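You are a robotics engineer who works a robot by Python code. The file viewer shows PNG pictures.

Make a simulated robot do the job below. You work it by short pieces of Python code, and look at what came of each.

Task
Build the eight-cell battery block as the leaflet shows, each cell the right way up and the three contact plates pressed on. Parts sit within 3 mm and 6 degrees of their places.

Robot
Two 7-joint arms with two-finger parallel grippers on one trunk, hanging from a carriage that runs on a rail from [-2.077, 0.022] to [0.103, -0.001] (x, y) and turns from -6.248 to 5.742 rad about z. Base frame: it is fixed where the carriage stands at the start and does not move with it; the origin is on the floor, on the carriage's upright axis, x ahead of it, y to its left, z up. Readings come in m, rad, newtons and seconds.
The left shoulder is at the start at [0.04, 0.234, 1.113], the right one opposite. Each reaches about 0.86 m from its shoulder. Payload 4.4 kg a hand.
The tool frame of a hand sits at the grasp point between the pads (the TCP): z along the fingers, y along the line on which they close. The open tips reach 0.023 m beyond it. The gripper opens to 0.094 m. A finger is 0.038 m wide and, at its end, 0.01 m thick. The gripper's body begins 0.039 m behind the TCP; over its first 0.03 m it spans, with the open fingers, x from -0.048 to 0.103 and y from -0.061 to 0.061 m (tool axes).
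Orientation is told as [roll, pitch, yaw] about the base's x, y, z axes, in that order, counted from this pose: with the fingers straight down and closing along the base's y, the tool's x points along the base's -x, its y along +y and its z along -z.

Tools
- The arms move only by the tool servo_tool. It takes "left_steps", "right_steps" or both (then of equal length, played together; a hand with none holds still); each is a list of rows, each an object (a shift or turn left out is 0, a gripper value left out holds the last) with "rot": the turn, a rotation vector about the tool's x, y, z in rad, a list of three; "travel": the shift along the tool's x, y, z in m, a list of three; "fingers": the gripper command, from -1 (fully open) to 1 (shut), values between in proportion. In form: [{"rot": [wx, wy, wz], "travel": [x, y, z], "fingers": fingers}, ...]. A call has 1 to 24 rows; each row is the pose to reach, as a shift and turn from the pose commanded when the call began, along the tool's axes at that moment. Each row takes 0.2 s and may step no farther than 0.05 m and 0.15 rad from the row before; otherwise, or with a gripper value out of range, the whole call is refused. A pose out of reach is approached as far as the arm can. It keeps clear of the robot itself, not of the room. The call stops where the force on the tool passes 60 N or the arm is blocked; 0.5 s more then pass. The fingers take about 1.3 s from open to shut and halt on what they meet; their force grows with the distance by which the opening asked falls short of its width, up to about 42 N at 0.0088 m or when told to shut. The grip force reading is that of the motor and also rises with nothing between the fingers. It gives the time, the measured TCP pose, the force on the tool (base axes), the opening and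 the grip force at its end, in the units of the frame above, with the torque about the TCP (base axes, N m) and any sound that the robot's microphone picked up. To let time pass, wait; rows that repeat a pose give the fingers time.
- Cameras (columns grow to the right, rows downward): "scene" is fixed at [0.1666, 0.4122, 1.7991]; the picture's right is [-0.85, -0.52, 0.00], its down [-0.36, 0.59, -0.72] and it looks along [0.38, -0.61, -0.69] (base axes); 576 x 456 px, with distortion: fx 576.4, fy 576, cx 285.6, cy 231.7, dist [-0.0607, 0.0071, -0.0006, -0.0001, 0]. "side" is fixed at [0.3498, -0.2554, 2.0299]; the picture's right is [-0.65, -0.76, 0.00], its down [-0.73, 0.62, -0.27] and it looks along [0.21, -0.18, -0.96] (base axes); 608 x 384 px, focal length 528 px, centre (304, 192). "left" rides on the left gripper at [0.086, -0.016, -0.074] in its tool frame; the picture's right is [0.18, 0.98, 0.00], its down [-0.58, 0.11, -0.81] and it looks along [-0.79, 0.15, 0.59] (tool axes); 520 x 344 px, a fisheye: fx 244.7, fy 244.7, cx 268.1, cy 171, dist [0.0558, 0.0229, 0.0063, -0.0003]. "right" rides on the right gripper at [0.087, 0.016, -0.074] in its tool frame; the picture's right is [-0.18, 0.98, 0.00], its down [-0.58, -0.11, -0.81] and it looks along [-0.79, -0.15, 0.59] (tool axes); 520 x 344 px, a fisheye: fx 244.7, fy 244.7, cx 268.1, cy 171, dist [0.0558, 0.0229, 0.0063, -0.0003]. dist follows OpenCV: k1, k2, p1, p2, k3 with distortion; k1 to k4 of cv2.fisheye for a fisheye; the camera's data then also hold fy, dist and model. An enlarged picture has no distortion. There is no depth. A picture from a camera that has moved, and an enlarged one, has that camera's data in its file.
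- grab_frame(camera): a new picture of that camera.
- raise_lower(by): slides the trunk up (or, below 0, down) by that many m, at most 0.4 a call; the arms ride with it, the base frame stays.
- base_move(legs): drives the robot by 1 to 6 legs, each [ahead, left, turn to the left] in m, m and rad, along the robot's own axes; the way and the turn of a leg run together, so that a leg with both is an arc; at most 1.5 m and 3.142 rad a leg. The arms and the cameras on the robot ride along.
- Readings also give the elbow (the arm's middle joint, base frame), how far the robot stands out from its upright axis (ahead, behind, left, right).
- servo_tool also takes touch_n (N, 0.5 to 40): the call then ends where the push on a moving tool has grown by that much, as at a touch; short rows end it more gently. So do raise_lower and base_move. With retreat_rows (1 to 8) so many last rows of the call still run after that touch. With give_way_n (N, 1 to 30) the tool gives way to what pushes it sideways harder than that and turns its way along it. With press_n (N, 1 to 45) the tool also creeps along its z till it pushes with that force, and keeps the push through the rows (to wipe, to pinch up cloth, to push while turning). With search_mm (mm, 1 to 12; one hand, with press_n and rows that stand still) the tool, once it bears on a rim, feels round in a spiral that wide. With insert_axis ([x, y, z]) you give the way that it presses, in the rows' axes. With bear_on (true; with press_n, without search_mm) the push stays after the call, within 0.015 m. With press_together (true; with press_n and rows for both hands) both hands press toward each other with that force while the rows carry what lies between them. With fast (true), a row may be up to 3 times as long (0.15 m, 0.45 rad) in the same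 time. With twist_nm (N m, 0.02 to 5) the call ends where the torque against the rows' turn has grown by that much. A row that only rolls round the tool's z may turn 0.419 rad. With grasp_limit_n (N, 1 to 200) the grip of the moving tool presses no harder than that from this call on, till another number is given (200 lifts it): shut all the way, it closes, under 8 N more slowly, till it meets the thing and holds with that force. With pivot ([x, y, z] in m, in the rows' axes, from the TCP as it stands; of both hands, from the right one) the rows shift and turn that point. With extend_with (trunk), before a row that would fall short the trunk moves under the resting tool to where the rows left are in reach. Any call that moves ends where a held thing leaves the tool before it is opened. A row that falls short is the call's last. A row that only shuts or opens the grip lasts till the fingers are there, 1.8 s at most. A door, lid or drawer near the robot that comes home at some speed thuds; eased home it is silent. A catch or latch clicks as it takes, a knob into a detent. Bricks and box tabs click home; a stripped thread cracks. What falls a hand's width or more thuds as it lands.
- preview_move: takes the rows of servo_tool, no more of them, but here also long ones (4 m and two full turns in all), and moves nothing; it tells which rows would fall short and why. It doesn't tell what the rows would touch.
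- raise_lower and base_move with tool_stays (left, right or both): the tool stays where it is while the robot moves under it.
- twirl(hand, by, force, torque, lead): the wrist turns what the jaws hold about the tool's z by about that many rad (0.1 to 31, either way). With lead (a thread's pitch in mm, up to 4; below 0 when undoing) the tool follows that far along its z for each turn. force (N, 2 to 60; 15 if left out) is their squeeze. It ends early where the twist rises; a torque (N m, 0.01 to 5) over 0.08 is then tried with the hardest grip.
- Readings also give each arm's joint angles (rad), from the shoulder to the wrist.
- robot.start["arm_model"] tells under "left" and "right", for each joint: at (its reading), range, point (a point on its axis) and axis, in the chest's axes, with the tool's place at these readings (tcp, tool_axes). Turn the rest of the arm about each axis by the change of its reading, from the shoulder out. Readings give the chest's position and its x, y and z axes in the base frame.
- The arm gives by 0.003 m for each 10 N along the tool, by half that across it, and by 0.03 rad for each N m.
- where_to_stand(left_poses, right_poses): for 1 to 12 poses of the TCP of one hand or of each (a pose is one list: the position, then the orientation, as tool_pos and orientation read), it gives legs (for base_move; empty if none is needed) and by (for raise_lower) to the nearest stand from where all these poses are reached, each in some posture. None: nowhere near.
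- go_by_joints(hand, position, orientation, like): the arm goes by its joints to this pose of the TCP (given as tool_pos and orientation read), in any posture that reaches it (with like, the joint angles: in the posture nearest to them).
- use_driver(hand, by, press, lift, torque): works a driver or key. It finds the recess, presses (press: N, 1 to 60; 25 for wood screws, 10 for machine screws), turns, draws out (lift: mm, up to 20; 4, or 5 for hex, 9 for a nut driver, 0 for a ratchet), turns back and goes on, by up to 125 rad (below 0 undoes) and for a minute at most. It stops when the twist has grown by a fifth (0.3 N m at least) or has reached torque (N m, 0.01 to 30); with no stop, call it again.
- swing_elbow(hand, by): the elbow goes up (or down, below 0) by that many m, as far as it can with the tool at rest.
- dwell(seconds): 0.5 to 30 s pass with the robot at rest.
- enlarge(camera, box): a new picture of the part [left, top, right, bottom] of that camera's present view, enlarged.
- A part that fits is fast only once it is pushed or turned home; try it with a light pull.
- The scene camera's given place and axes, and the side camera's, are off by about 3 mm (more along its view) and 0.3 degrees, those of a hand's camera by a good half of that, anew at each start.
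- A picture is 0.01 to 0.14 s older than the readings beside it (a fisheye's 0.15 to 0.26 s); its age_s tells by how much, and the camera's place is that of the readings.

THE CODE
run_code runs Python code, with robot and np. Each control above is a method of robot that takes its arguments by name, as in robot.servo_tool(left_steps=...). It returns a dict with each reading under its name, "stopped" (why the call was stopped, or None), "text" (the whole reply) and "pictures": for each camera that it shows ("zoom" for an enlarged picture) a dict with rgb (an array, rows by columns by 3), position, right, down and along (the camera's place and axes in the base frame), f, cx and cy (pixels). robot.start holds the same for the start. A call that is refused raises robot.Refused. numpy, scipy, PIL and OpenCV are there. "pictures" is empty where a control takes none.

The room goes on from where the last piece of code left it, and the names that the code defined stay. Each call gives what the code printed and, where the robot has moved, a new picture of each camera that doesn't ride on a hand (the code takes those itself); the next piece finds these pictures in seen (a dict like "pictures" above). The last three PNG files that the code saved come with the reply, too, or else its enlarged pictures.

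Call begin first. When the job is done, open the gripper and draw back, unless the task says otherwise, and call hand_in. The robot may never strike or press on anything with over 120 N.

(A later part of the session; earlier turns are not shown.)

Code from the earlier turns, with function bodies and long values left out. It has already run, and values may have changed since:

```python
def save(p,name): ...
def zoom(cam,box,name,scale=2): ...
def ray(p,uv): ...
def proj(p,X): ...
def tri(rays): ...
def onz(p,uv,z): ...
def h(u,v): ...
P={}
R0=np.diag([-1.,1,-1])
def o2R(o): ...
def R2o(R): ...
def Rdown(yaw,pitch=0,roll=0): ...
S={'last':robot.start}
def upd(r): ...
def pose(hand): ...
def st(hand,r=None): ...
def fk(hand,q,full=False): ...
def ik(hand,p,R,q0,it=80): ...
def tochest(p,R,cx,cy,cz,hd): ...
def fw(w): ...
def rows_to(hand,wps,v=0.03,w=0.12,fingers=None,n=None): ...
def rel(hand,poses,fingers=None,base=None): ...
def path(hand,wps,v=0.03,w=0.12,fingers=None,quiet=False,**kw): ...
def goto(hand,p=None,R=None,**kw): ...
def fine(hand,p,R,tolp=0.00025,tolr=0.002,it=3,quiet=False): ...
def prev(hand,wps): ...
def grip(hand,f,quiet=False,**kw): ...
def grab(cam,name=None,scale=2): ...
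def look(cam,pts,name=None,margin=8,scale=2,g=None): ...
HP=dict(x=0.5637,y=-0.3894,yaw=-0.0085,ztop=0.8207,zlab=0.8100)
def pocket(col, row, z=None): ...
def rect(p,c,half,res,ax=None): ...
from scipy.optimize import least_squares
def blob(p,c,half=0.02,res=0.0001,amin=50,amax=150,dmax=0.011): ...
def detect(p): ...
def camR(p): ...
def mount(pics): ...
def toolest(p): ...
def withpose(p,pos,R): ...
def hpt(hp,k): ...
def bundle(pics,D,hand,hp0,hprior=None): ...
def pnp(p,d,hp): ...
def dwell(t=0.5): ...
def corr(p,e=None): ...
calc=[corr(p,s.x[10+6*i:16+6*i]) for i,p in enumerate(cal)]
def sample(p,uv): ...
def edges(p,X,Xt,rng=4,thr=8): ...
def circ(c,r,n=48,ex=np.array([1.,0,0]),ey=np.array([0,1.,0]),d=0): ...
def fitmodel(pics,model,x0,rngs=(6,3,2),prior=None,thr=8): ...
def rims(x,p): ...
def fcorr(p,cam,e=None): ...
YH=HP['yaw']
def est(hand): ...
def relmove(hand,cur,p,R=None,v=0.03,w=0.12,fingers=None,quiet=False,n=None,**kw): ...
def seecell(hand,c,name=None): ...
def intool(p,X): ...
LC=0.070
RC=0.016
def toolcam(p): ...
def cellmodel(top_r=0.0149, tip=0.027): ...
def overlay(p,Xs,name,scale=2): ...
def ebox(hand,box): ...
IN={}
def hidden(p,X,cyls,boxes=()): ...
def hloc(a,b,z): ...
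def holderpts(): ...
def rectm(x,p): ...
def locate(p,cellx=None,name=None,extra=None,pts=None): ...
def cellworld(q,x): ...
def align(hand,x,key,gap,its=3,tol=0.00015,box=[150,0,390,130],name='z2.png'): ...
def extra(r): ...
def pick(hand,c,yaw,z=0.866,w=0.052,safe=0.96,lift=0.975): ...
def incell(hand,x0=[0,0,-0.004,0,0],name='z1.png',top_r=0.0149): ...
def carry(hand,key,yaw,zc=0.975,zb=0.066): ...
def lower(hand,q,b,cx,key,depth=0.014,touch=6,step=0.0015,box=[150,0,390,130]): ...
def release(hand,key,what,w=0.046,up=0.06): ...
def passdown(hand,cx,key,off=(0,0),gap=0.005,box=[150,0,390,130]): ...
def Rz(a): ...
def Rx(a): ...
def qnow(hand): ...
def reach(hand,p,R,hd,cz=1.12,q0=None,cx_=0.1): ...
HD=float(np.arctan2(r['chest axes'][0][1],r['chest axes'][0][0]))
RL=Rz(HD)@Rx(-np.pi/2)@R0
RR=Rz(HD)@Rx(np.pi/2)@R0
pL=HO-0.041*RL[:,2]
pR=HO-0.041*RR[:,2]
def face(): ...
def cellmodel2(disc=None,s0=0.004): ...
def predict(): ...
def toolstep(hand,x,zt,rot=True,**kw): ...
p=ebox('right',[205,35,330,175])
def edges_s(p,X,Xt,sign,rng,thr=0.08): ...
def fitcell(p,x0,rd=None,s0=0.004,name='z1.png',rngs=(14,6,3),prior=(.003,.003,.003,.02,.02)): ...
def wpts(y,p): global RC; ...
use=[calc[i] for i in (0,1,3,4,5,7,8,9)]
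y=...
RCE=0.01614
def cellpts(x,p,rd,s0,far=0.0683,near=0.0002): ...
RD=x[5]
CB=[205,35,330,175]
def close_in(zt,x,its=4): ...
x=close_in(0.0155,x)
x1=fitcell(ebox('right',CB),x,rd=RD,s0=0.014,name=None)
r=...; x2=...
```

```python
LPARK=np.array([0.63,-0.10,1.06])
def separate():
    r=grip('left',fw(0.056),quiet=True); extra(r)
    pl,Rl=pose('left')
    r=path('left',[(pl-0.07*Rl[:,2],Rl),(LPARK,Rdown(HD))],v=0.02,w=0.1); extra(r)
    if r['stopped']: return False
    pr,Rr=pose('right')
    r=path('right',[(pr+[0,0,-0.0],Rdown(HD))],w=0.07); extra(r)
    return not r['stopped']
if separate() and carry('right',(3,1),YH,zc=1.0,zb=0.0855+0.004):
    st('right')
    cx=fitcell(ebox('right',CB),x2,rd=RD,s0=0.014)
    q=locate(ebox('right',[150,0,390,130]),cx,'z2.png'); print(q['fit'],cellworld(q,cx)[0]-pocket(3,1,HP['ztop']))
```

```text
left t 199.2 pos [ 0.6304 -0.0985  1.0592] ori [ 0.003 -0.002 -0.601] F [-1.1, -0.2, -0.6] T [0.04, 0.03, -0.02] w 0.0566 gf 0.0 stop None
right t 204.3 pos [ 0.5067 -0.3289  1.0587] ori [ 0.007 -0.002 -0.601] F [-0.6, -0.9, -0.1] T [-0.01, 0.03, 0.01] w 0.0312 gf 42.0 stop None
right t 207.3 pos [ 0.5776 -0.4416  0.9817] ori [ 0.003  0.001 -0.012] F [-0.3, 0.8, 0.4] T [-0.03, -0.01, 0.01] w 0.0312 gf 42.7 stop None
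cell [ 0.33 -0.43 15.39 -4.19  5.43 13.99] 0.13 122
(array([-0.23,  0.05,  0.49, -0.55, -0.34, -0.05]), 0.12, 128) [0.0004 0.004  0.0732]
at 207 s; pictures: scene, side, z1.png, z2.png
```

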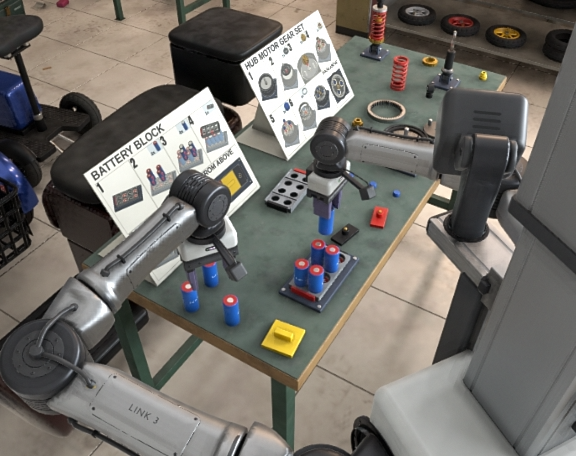

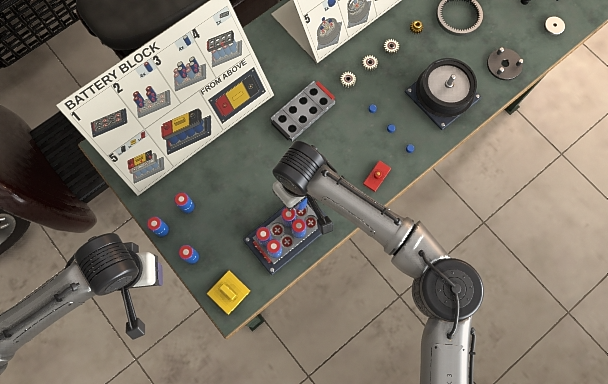

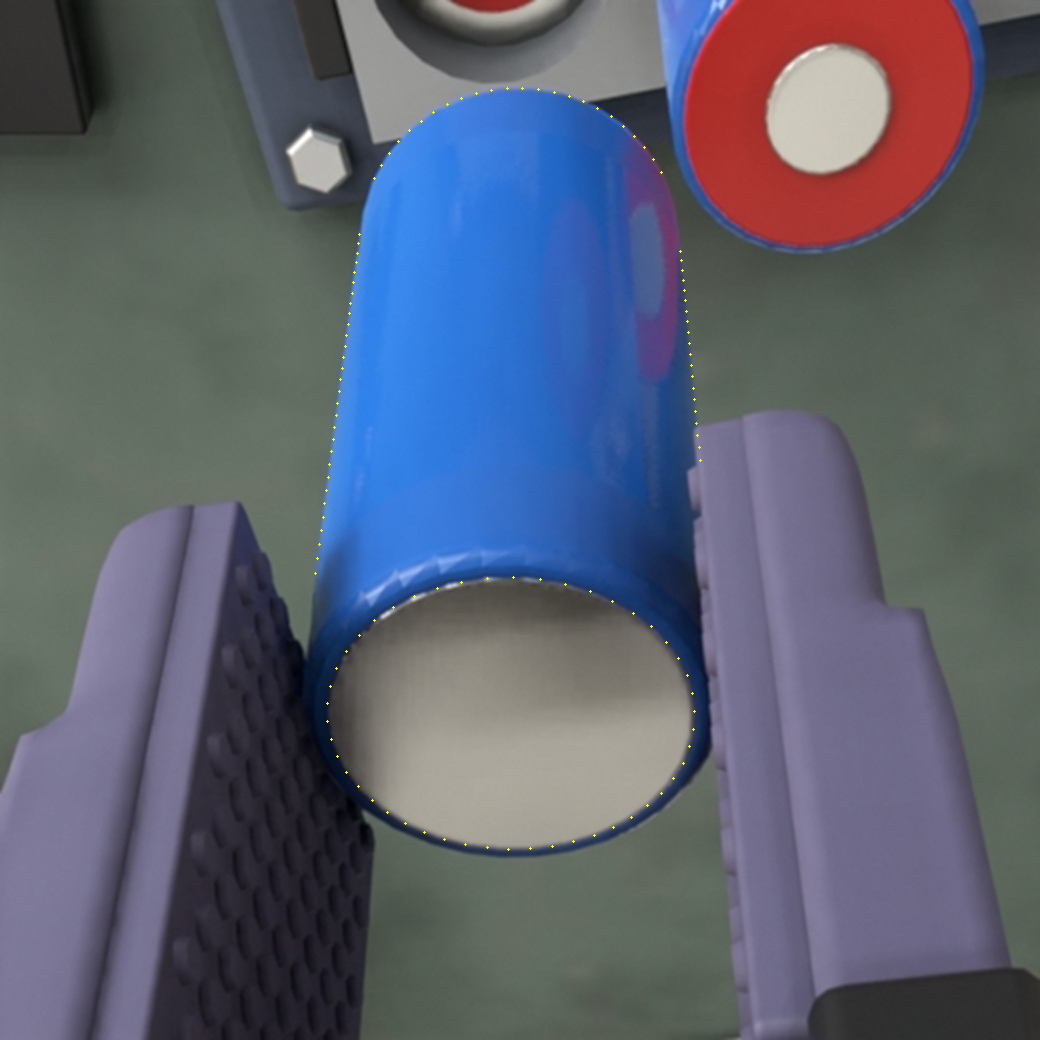

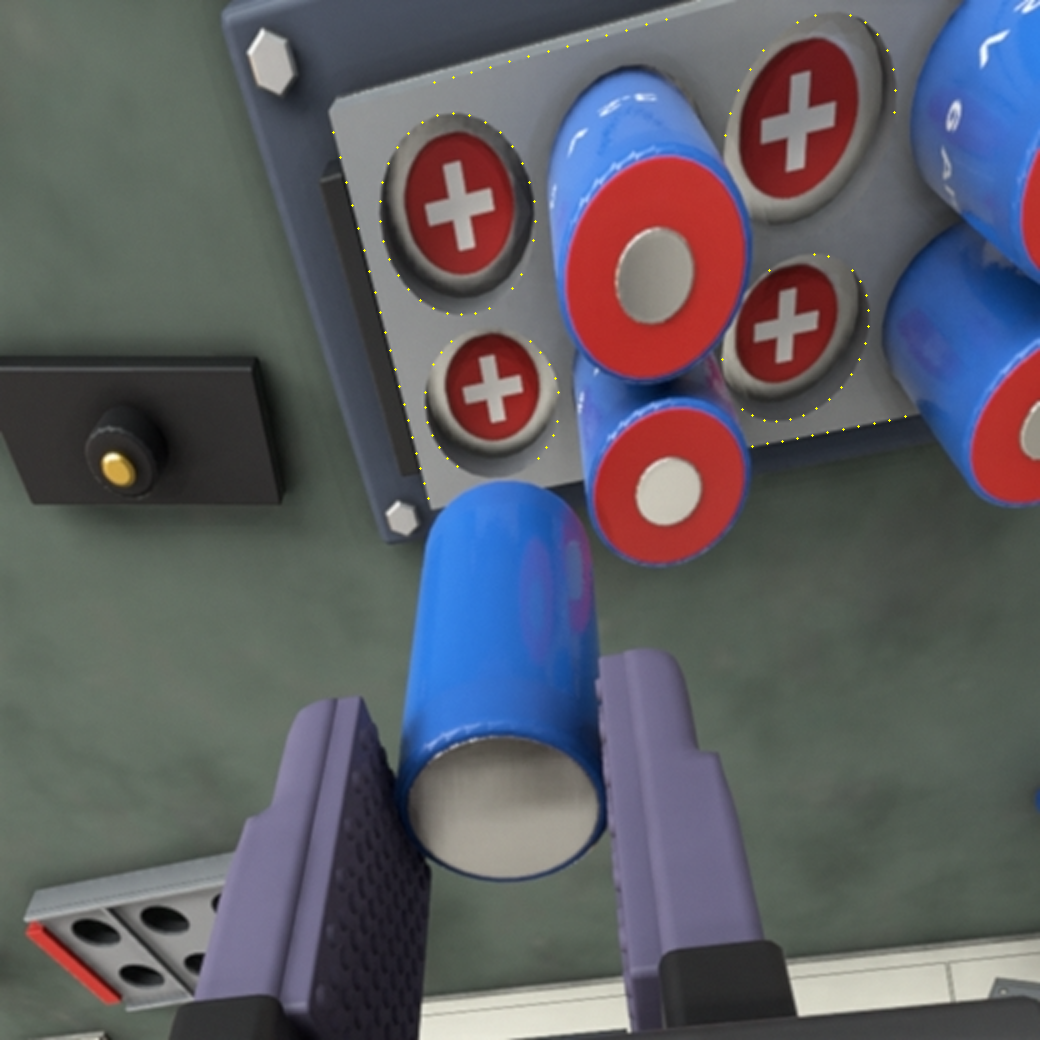

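```python
if passdown('right',cx,(3,1),(0,-0.002)):
    q,b=align('right',cx,(3,1),0.003,its=3,tol=0.0005)
    q,b,dz=lower('right',q,b,cx,(3,1),depth=0.006,touch=2.5,step=0.0008)
    cx2=fitcell(ebox('right',CB),cx,rd=RD,s0=0.014)
    zoom('scene',[295,215,355,290],'z3.png')
```

```text
start err [0.4207 6.0407 0.    ] [4.2214 7.7734] (array([-0.27,  0.06,  0.49, -0.62, -0.52, -0.02]), 0.13, 128)
err mm [ 0.3185 -4.0355  0.7327] tilt mrad [ 1.9634 -2.4073] (array([-0.22,  0.32,  0.13, -0.42, -0.84,  0.82]), 0.12, 114)
err mm [-0.2256 -0.0846 -0.1598] tilt mrad [ 1.739  -2.5663] (array([-0.5 ,  0.27, -0.03, -0.02, -0.48,  1.03]), 0.1, 107)
right t 216.3 pos [ 0.5772 -0.4455  0.9079] ori [-0.006  0.003 -0.013] F [-0.6, 0.5, 0.7] T [0.06, -0.01, 0.0] w 0.0313 gf 41.8 stop stopped in row 11 (right hand): the force on the tool changed by as much as was asked; the commanded pose now lies on the row's line, as far along as the tool got
>> stopped in row 11 (right hand): the force on the tool changed by as much as was asked; the commanded pose now lies on the row's line, as far along as the tool got
meanF [-0.4, 0.1, 0.2] [0.0, 0.0, 0.4]
bottom rel rim [-0.0842 -0.3266 -2.279 ] [ 1.9245 -1.1988] (array([-0.47,  0.57, -0.58, -0.27, -0.74,  1.46]), 0.11, 105)
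cell [ 0.24 -0.46 15.5  -7.69  4.73 13.99] 0.2 105
at 217 s; pictures: scene, side, z2.png, z1.png, z3.png
```

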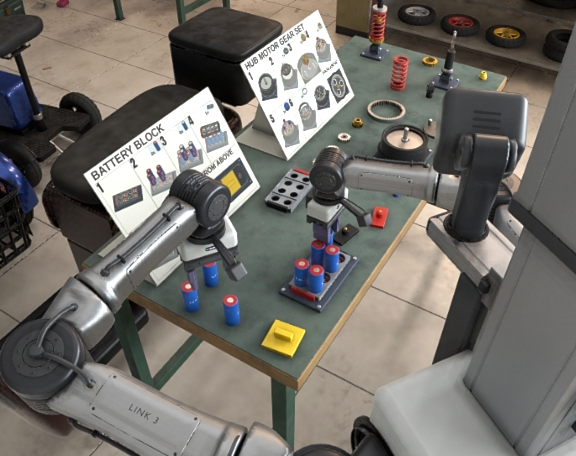

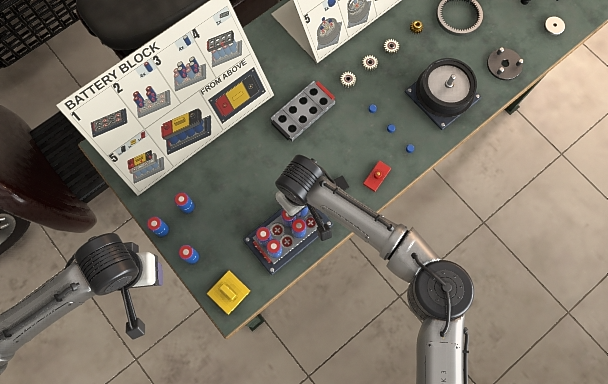

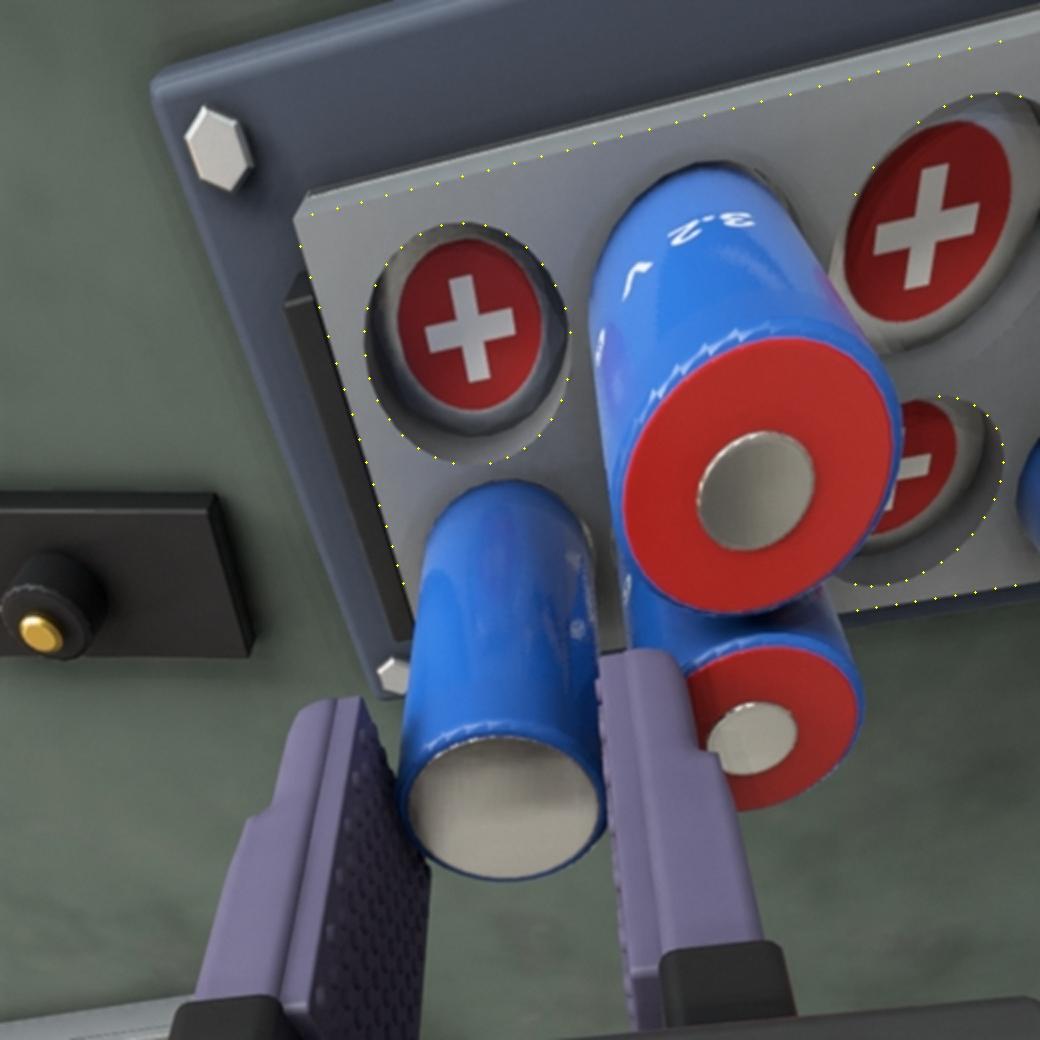

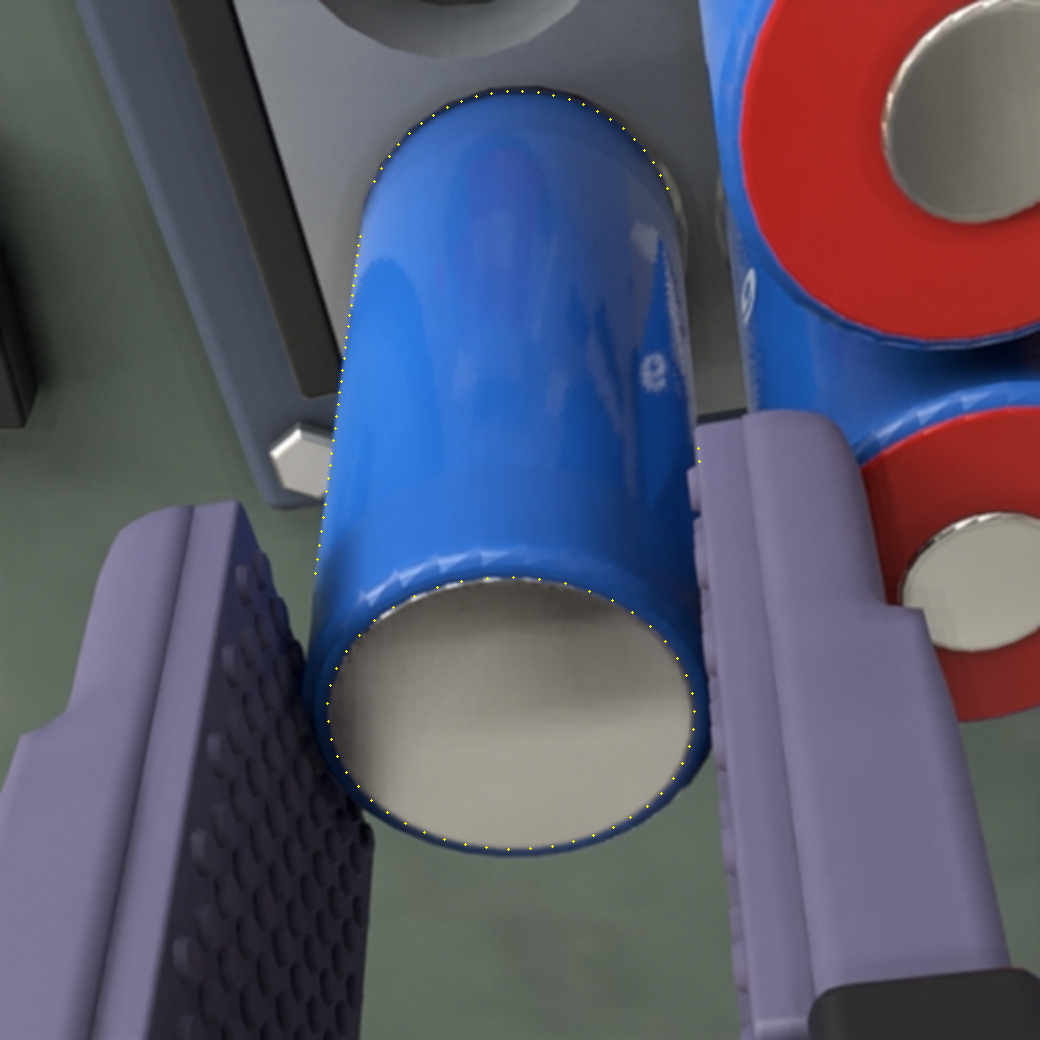

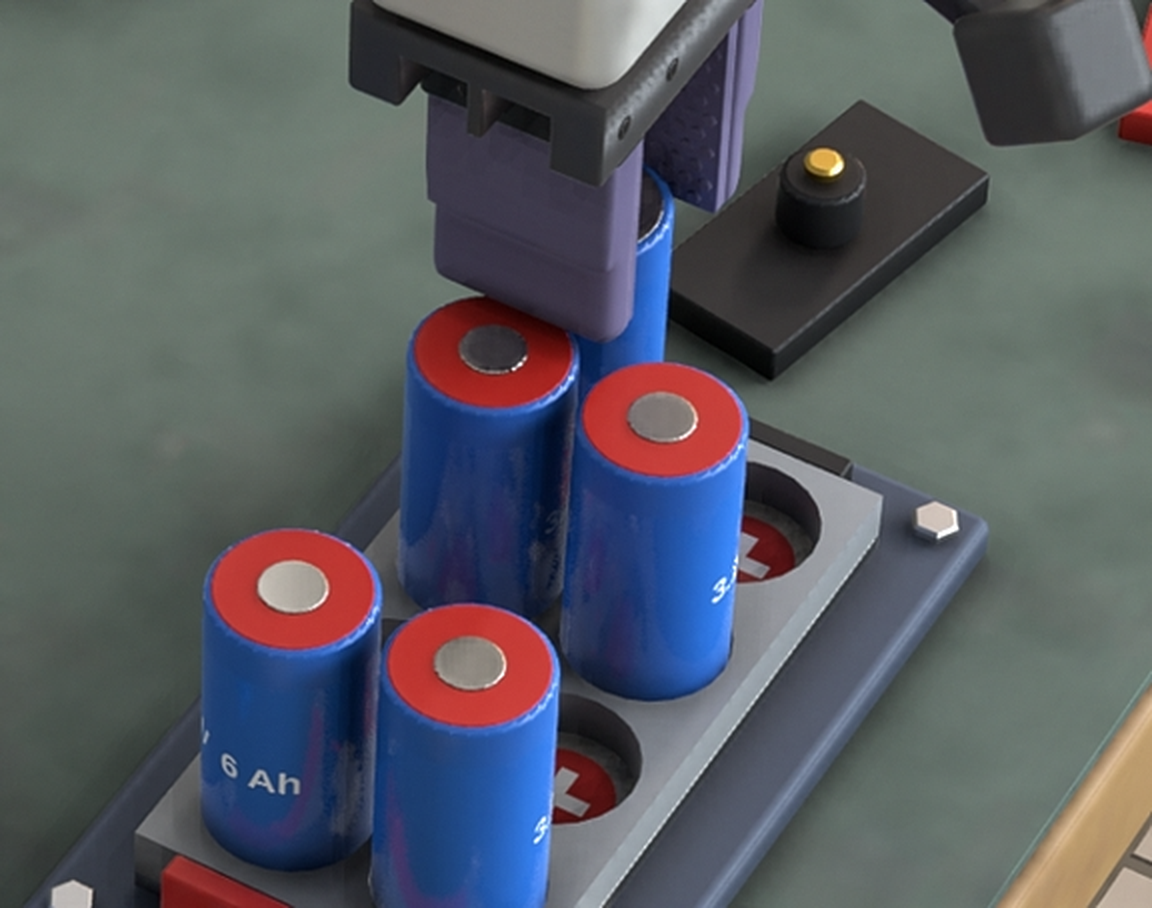

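```python
r=grip('right',fw(0.0355)); extra(r); r=dwell(1.0); extra(r)
xs=fitcell(ebox('right',CB),cx+np.r_[0,0,0.0087,0,0,0],rd=RD,s0=0.006)
q=locate(ebox('right',[150,0,390,130]),xs,'z2.png'); b,a=cellworld(q,xs); print((b-pocket(3,1,HP['ztop']))*1000,a*1000)
zoom('scene',[295,215,355,290],'z3.png');
```

```text
right t 218.5 pos [ 0.577 -0.446  0.908] ori [-0.006  0.001 -0.013] F [0.0, 0.7, 1.8] T [0.05, 0.01, 0.01] w 0.0348 gf 0.5 stop None
cell [ 0.05  0.1  23.32 -3.55  5.22 13.99] 0.14 92
[ -0.0017  -0.0854 -10.1426] [   3.9525    0.5135 -999.9921]
at 219 s; pictures: scene, side, z1.png, z2.png, z3.png
```

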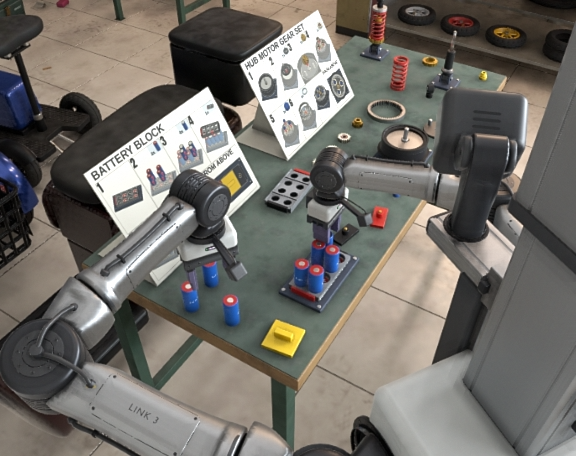

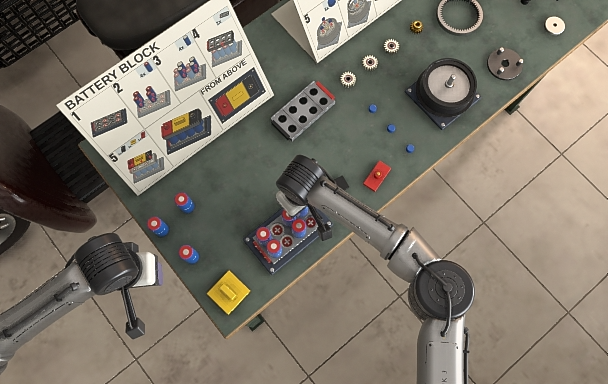

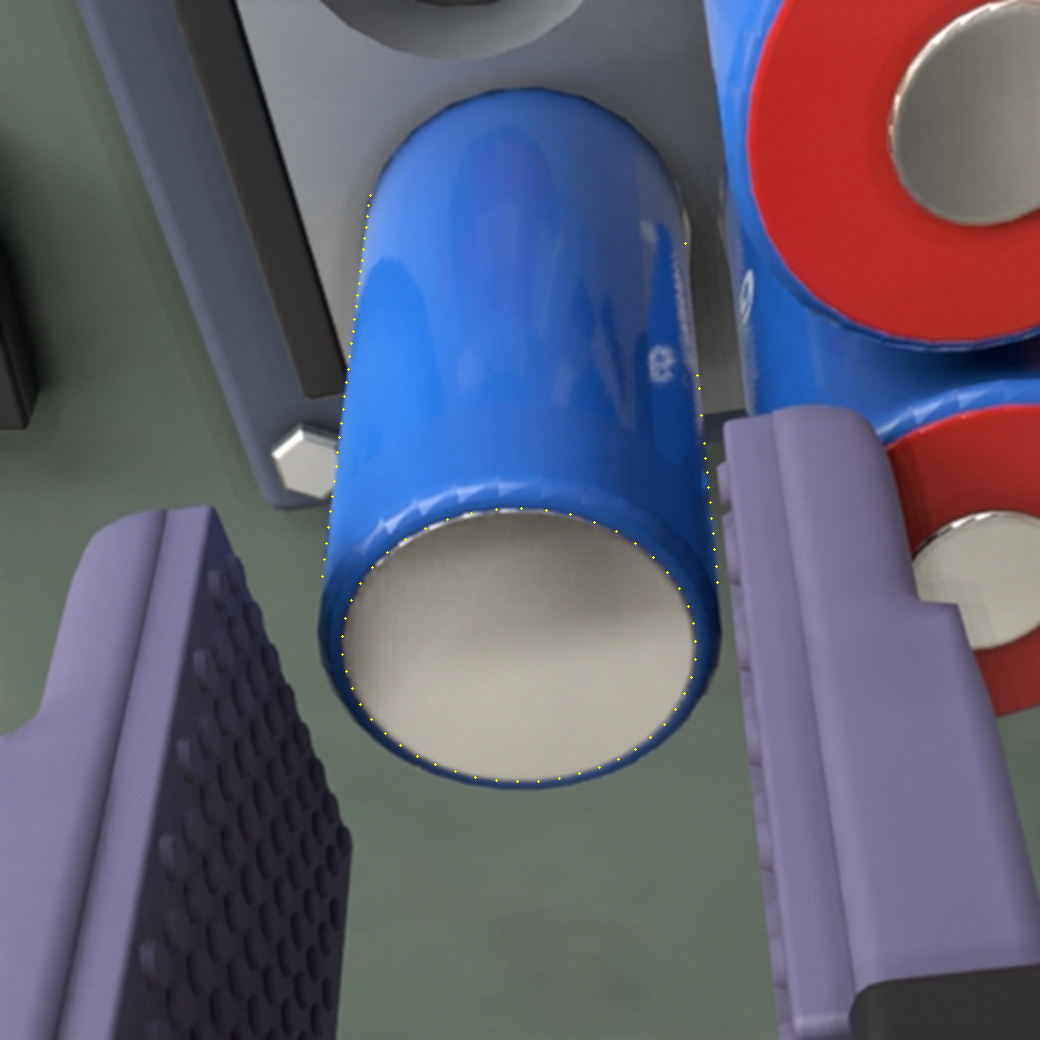

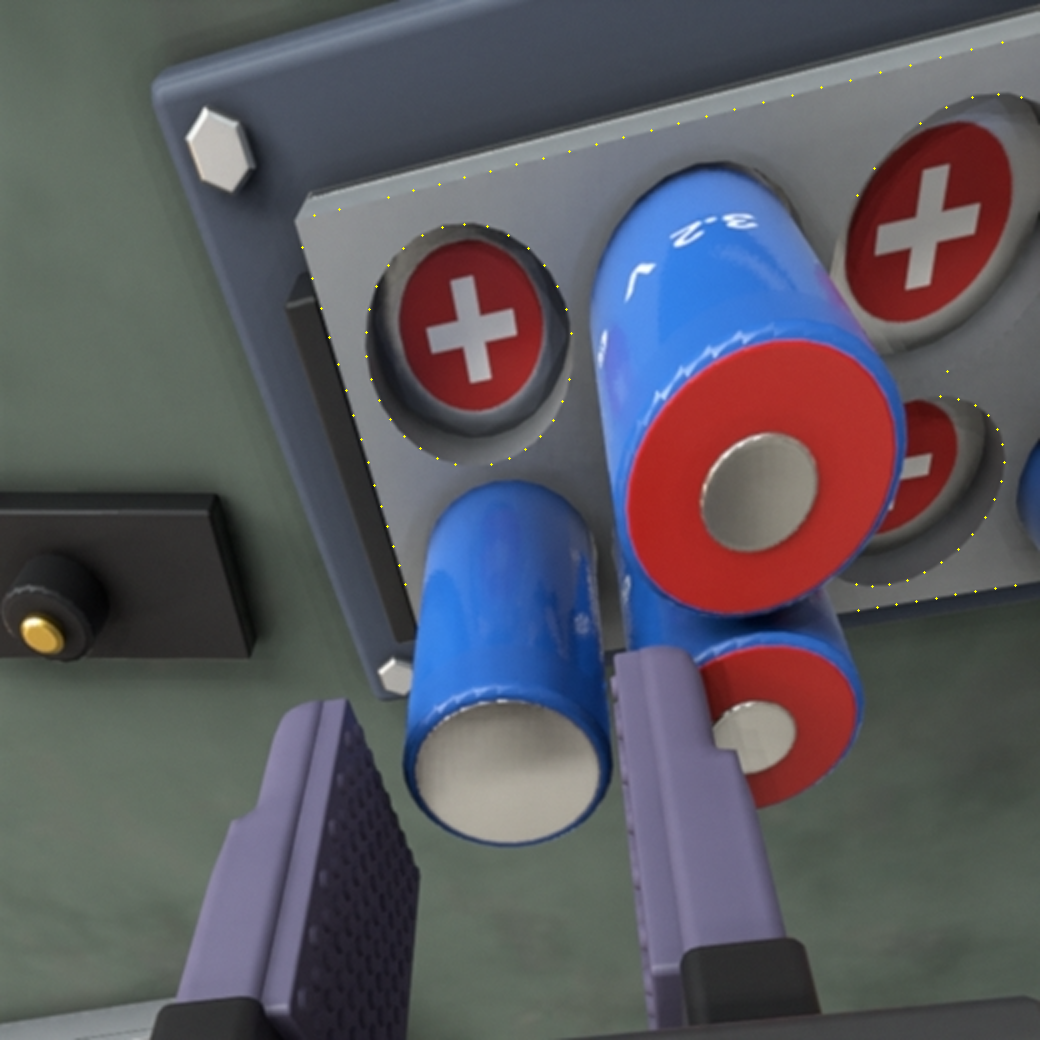

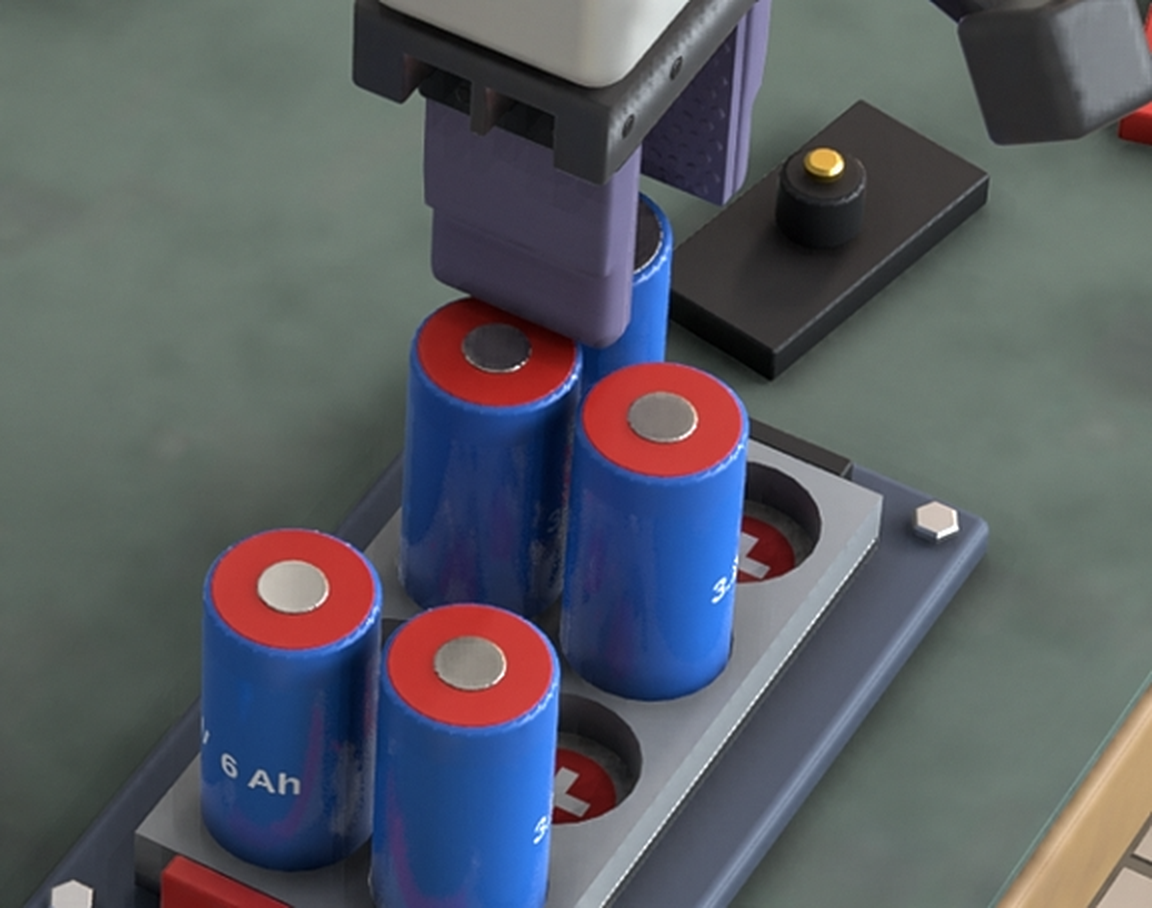

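```python
def rpark():
    p0,Rc=pose('right')
    r=path('right',[(p0+[0,0,0.02],None)],v=0.007,quiet=True); extra(r)
    r=path('right',[([p0[0],p0[1],1.0],None),(pR-0.12*RR[:,2],Rdown(HD)),(pR-0.12*RR[:,2],RR)],fingers=fw(0.052),w=0.11); extra(r)
    return not r['stopped']
def face():
    r=path('left',[(pL-0.03*RL[:,2],Rz(HD)@Rx(-np.pi/4)@R0),(pL,RL)],w=0.1,quiet=True); extra(r)
    if r['stopped']: return False
    r=path('right',[(pR-0.025*RR[:,2],RR)],fingers=fw(0.052),v=0.02,quiet=True); extra(r)
    dwell(0.6); return not r['stopped']
def prepare(ck,zt=0.016):
    if not(pick('left',P[ck],HD,w=0.054) and face()): return None
    x=fitcell(ebox('right',[205,25,330,165]),predict(),rd=RD); print('   kin',predict()*1000)
    return close_in(zt,x,its=5)
IN[(3,1)]='red down'
if rpark(): x=prepare('c3')
```

```text
right t 225.6 pos [ 0.4402 -0.4253  1.0617] ori [ 1.567  0.005 -0.6  ] F [-0.4, -0.2, 0.5] T [-0.01, 0.01, 0.02] w 0.0518 gf 0.0 stop None
in tool [-0.7643  0.2639 -3.058 ] [ 0.0005 -0.0015 -0.5927]
left t 231.7 pos [ 0.6591 -0.1812  0.8675] ori [ 0.    -0.003 -0.596] F [0.2, 0.5, -0.8] T [0.01, -0.01, -0.01] w 0.0312 gf 42.0 stop None
left t 233.4 pos [ 0.6602 -0.1832  0.9752] ori [ 0.002  0.    -0.593] F [0.7, -0.5, -1.0] T [0.0, 0.01, 0.0] w 0.0311 gf 42.0 stop None
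cell [-1.47 -0.63 42.01 -3.85  0.64 13.99] 0.11 113
   kin [-2.5733  0.0496 41.9597 -3.9982 -1.4033]
cell [ 1.68 -0.96 16.63 -3.45  1.1  13.99] 0.15 113
   kin [ 0.9215  1.3279 16.4315 -3.9982 -1.4033]
cell [ 0.54  0.21 16.36 -3.33  1.13 13.99] 0.16 109
   kin [ 1.6426  1.4108 16.4246 -3.9982 -2.4033]
cell [-0.44 -0.8  15.98 -3.1   0.98 13.99] 0.16 110
   kin [-0.446   1.0165 15.6713 -3.9964 -2.3993]
at 243 s; pictures: scene, side, z1.png
```

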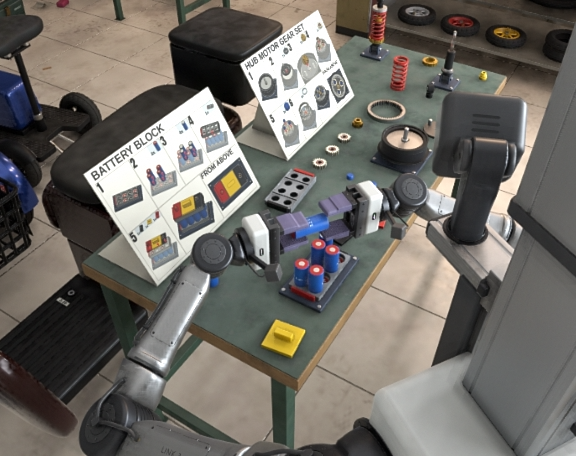

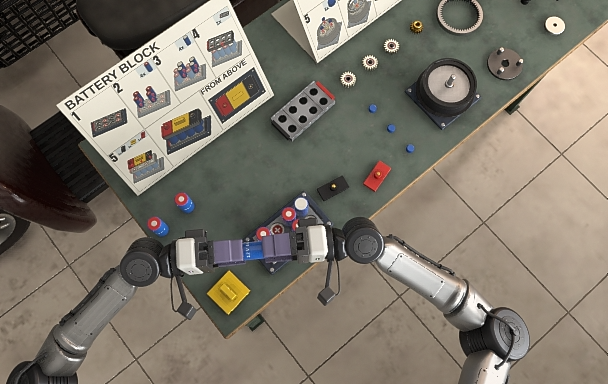

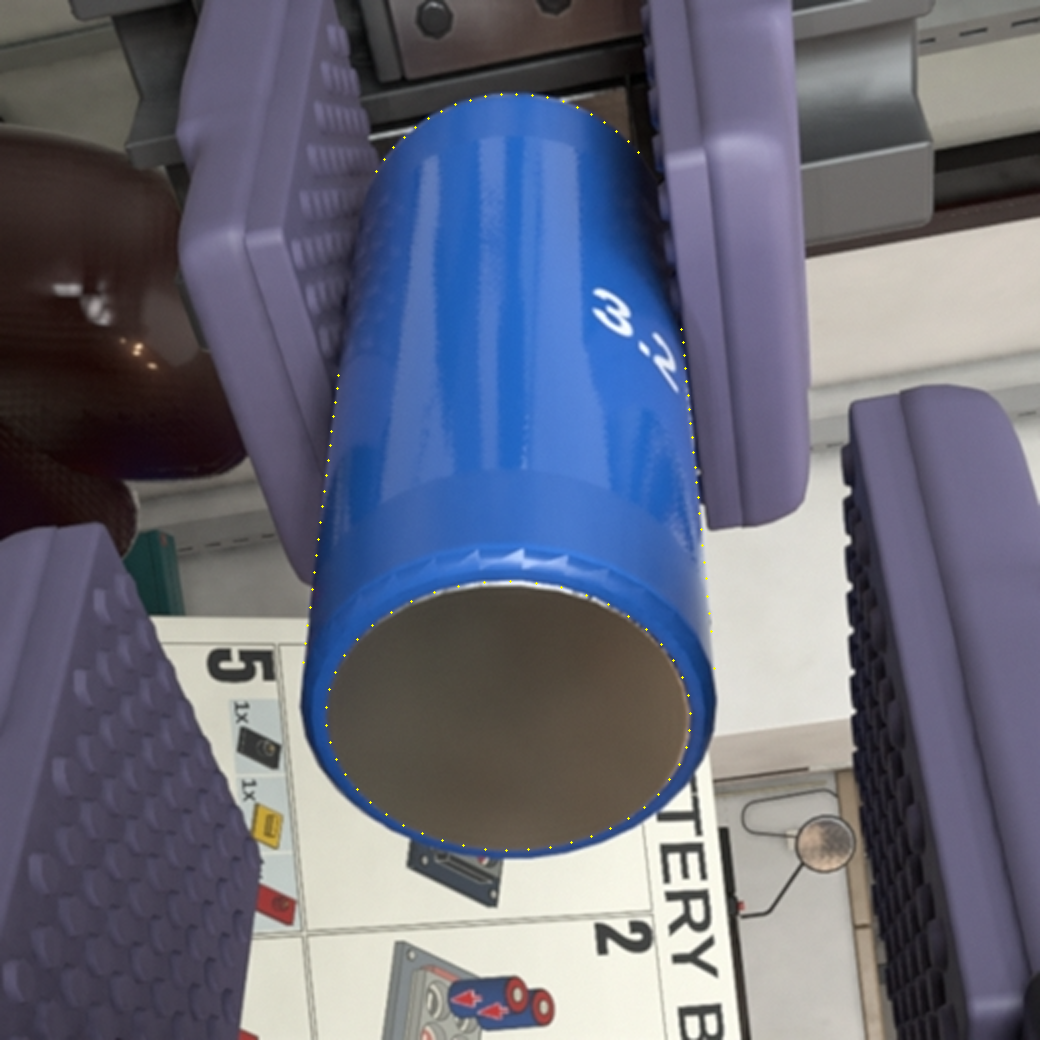

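```python
def take(x):
    r=grip('right',1); extra(r); dwell(0.5)
    if abs(S['last']['right_gripper_width']-0.031)>0.002: return None
    x1=fitcell(ebox('right',CB),x,rd=RD,s0=0.014,name=None)
    r=grip('left',fw(0.038),quiet=True); extra(r); r=dwell(1.5)
    x2=fitcell(ebox('right',CB),x1,rd=RD,s0=0.014)
    if np.abs(x2[:3]-x1[:3]).max()>0.0006 or np.abs(x2[3:5]-x1[3:5]).max()>0.012: print('shifted'); return None
    return x2
x2=take(x)
if x2 is not None and separate() and carry('right',(1,1),YH,zc=1.0,zb=0.0855+0.004):
    st('right')
    cx=fitcell(ebox('right',CB),x2,rd=RD,s0=0.014)
    q,b=align('right',cx,(1,1),0.066,its=3,tol=0.0007)
```

```text
right t 244.3 pos [ 0.5068 -0.3246  1.0605] ori [ 1.575  0.    -0.6  ] F [0.1, 0.3, -0.1] T [-0.04, 0.02, -0.01] w 0.0311 gf 42.2 stop None
cell [-0.44 -0.37 15.9  -3.98  0.27 13.99] 0.14 98
cell [-0.49 -0.4  15.94 -3.34 -0.02 13.99] 0.2 111
left t 252.3 pos [ 0.631 -0.099  1.058] ori [-0.003  0.004 -0.597] F [0.5, 1.0, 0.3] T [0.01, 0.03, 0.03] w 0.0561 gf 0.0 stop None
right t 257.2 pos [ 0.5062 -0.3249  1.0601] ori [-0.005  0.001 -0.599] F [0.3, 0.2, 0.3] T [0.0, 0.02, 0.02] w 0.0311 gf 42.1 stop None
right t 259.6 pos [ 0.5781 -0.3741  0.9823] ori [ 0.005 -0.006 -0.007] F [-0.7, 0.8, -0.9] T [-0.02, 0.01, -0.01] w 0.0311 gf 42.3 stop None
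cell [-0.28 -0.42 15.79 -3.97  1.41 13.99] 0.15 124
err mm [ 1.7543 -0.9321  5.8456] tilt mrad [9.9766 7.1403] (array([ 0.01, -0.36, -0.11,  1.18, -0.96, -6.96]), 0.14, 111)
err mm [-0.2697  1.3667 -0.2847] tilt mrad [3.221  2.2697] (array([-0.63, -0.28,  0.73,  1.48, -0.23, -0.  ]), 0.14, 114)
err mm [0.233  0.5174 0.2736] tilt mrad [2.9575 1.8843] (array([-0.49, -0.59,  0.61,  0.32, -0.33, -0.3 ]), 0.13, 108)
at 262 s; pictures: scene, side, z1.png, z2.png
```

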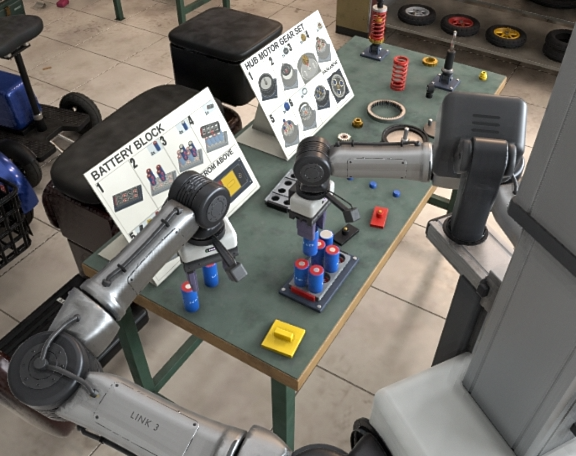

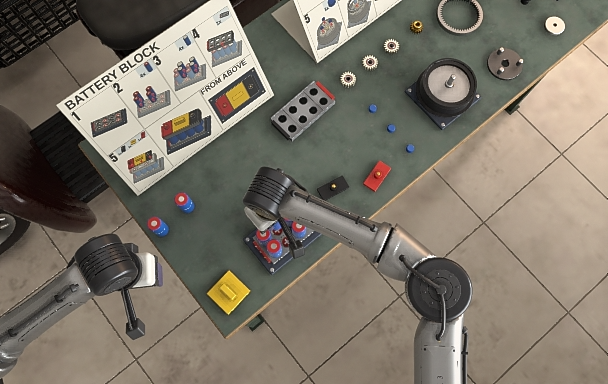

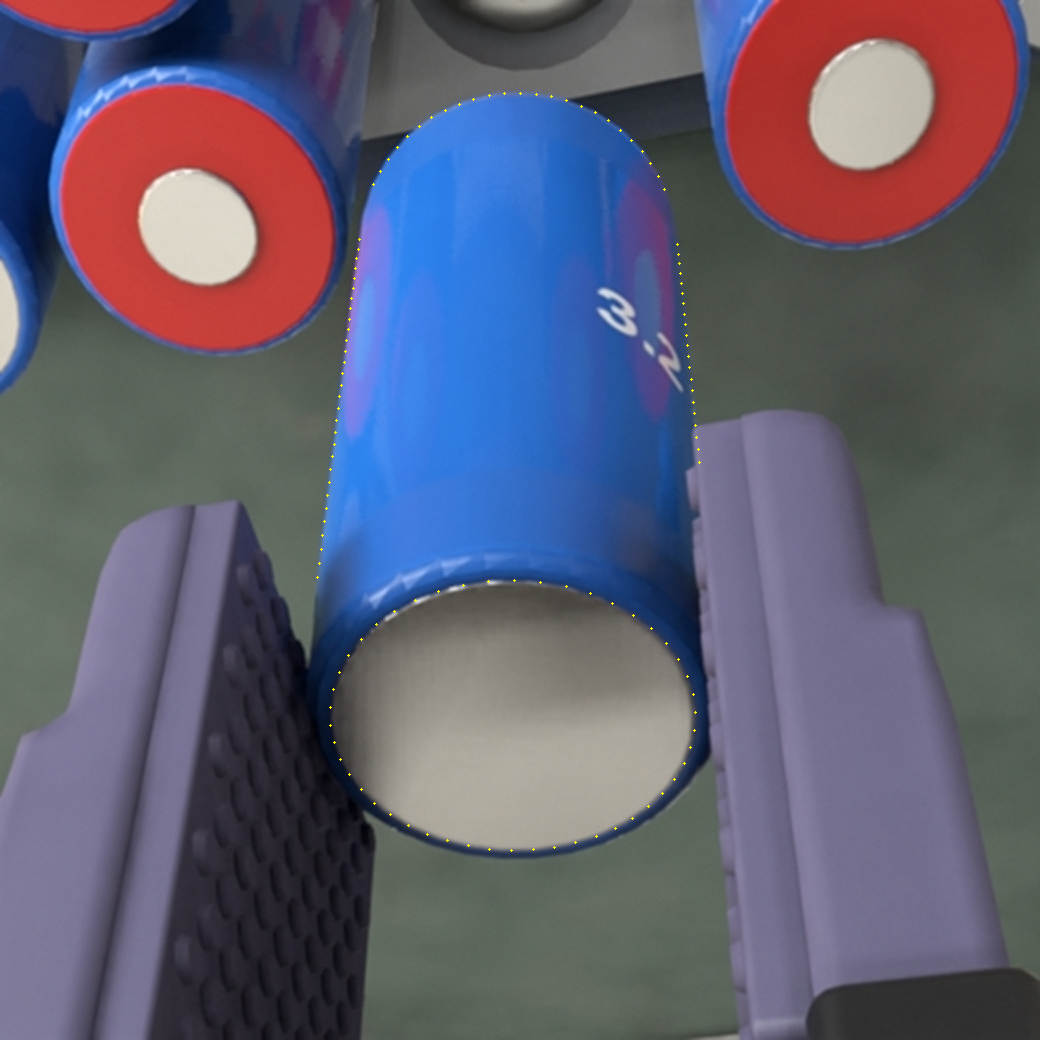

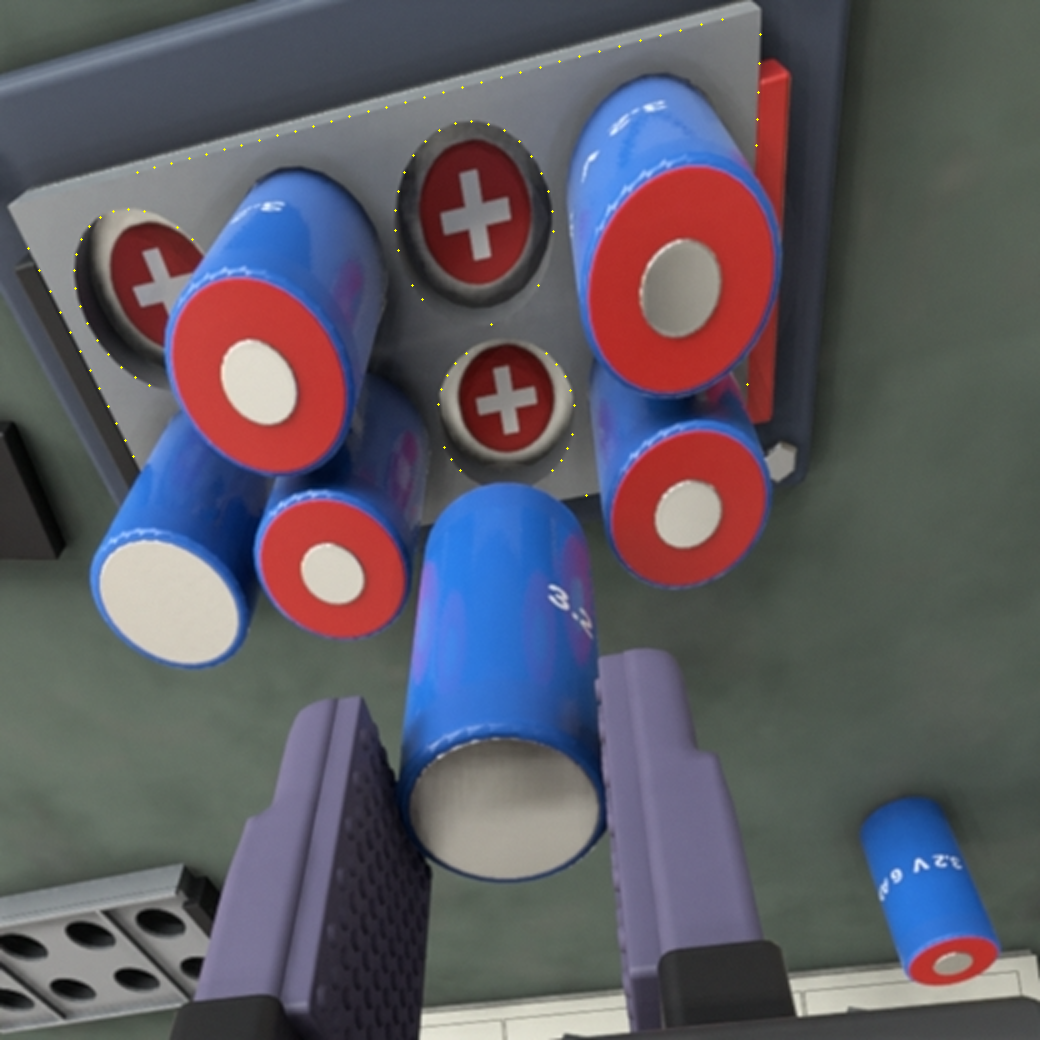

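```python
WB=[150,0,390,130]
def sink(cx,key,gap,off=(0,0)):
    q=locate(ebox('right',WB),cx,'z2.png'); b,a=cellworld(q,cx); pt,Rt=q['tool2']
    d=pocket(*key,HP['ztop']+gap)+[off[0],off[1],0]-b; n=int(np.ceil(-d[2]/0.004))
    print('sink from',np.round(-d*1000,2),a[:2]*1000,q['fit'])
    if np.abs(d[:2]).max()>0.0035: return False
    rows=[(pt+[d[0],d[1],d[2]*i/n],Rt) for i in range(1,n+1)]
    r=upd(robot.servo_tool(right_steps=rel('right',rows,base=(pt,Rt)),touch_n=2.5)); extra(r); dwell(0.6)
    return not r['stopped']
if sink(cx,(1,1),0.035) and sink(cx,(1,1),0.005):
    q,b=align('right',cx,(1,1),0.0025,its=3,tol=0.0005)
    q,b,dz=lower('right',q,b,cx,(1,1),depth=0.006,touch=2.5,step=0.0008)
    cx2=fitcell(ebox('right',CB),cx,rd=RD,s0=0.014)
```

```text
sink from [ 0.24  0.51 31.27] [2.8568 1.9428] (array([-0.47, -0.6 ,  0.61,  0.38, -0.23, -0.3 ]), 0.14, 112)
sink from [ 0.08  0.07 30.92] [2.6463 2.3185] (array([ 0.05,  0.39, -0.12,  0.52, -0.52, -0.03]), 0.12, 108)
err mm [-0.2004 -0.3139  2.6136] tilt mrad [1.9417 0.9309] (array([0.05, 0.28, 0.73, 0.01, 0.03, 0.39]), 0.06, 78)
err mm [ 0.5476 -0.7297 -0.3318] tilt mrad [2.1029 1.5714] (array([ 0.07, -0.01,  0.63, -0.33, -0.01, -0.38]), 0.08, 79)
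err mm [-0.278   0.2793 -0.2792] tilt mrad [1.8377 1.6933] (array([-0.12,  0.47, -0.55,  0.23, -0.07, -0.11]), 0.07, 77)
right t 272.6 pos [ 0.5773 -0.3727  0.9067] ori [ 0.     0.001 -0.006] F [-0.3, 0.5, 0.1] T [0.01, -0.03, 0.02] w 0.0311 gf 42.3 stop stopped in row 10 (right hand): the force on the tool changed by as much as was asked; the commanded pose now lies on the row's line, as far along as the tool got
>> stopped in row 10 (right hand): the force on the tool changed by as much as was asked; the commanded pose now lies on the row's line, as far along as the tool got
meanF [-1.0, 0.0, 0.0] [-0.35, 0.21, -0.16]
bottom rel rim [-0.4466  0.3293 -2.6939] [2.8456 1.4236] (array([ 0.25,  0.35, -0.01, -0.43, -0.14,  0.59]), 0.06, 72)
cell [ -0.57  -0.49  16.12 -10.37  -2.02  13.99] 0.15 115
at 273 s; pictures: scene, side, z2.png, z1.png
```

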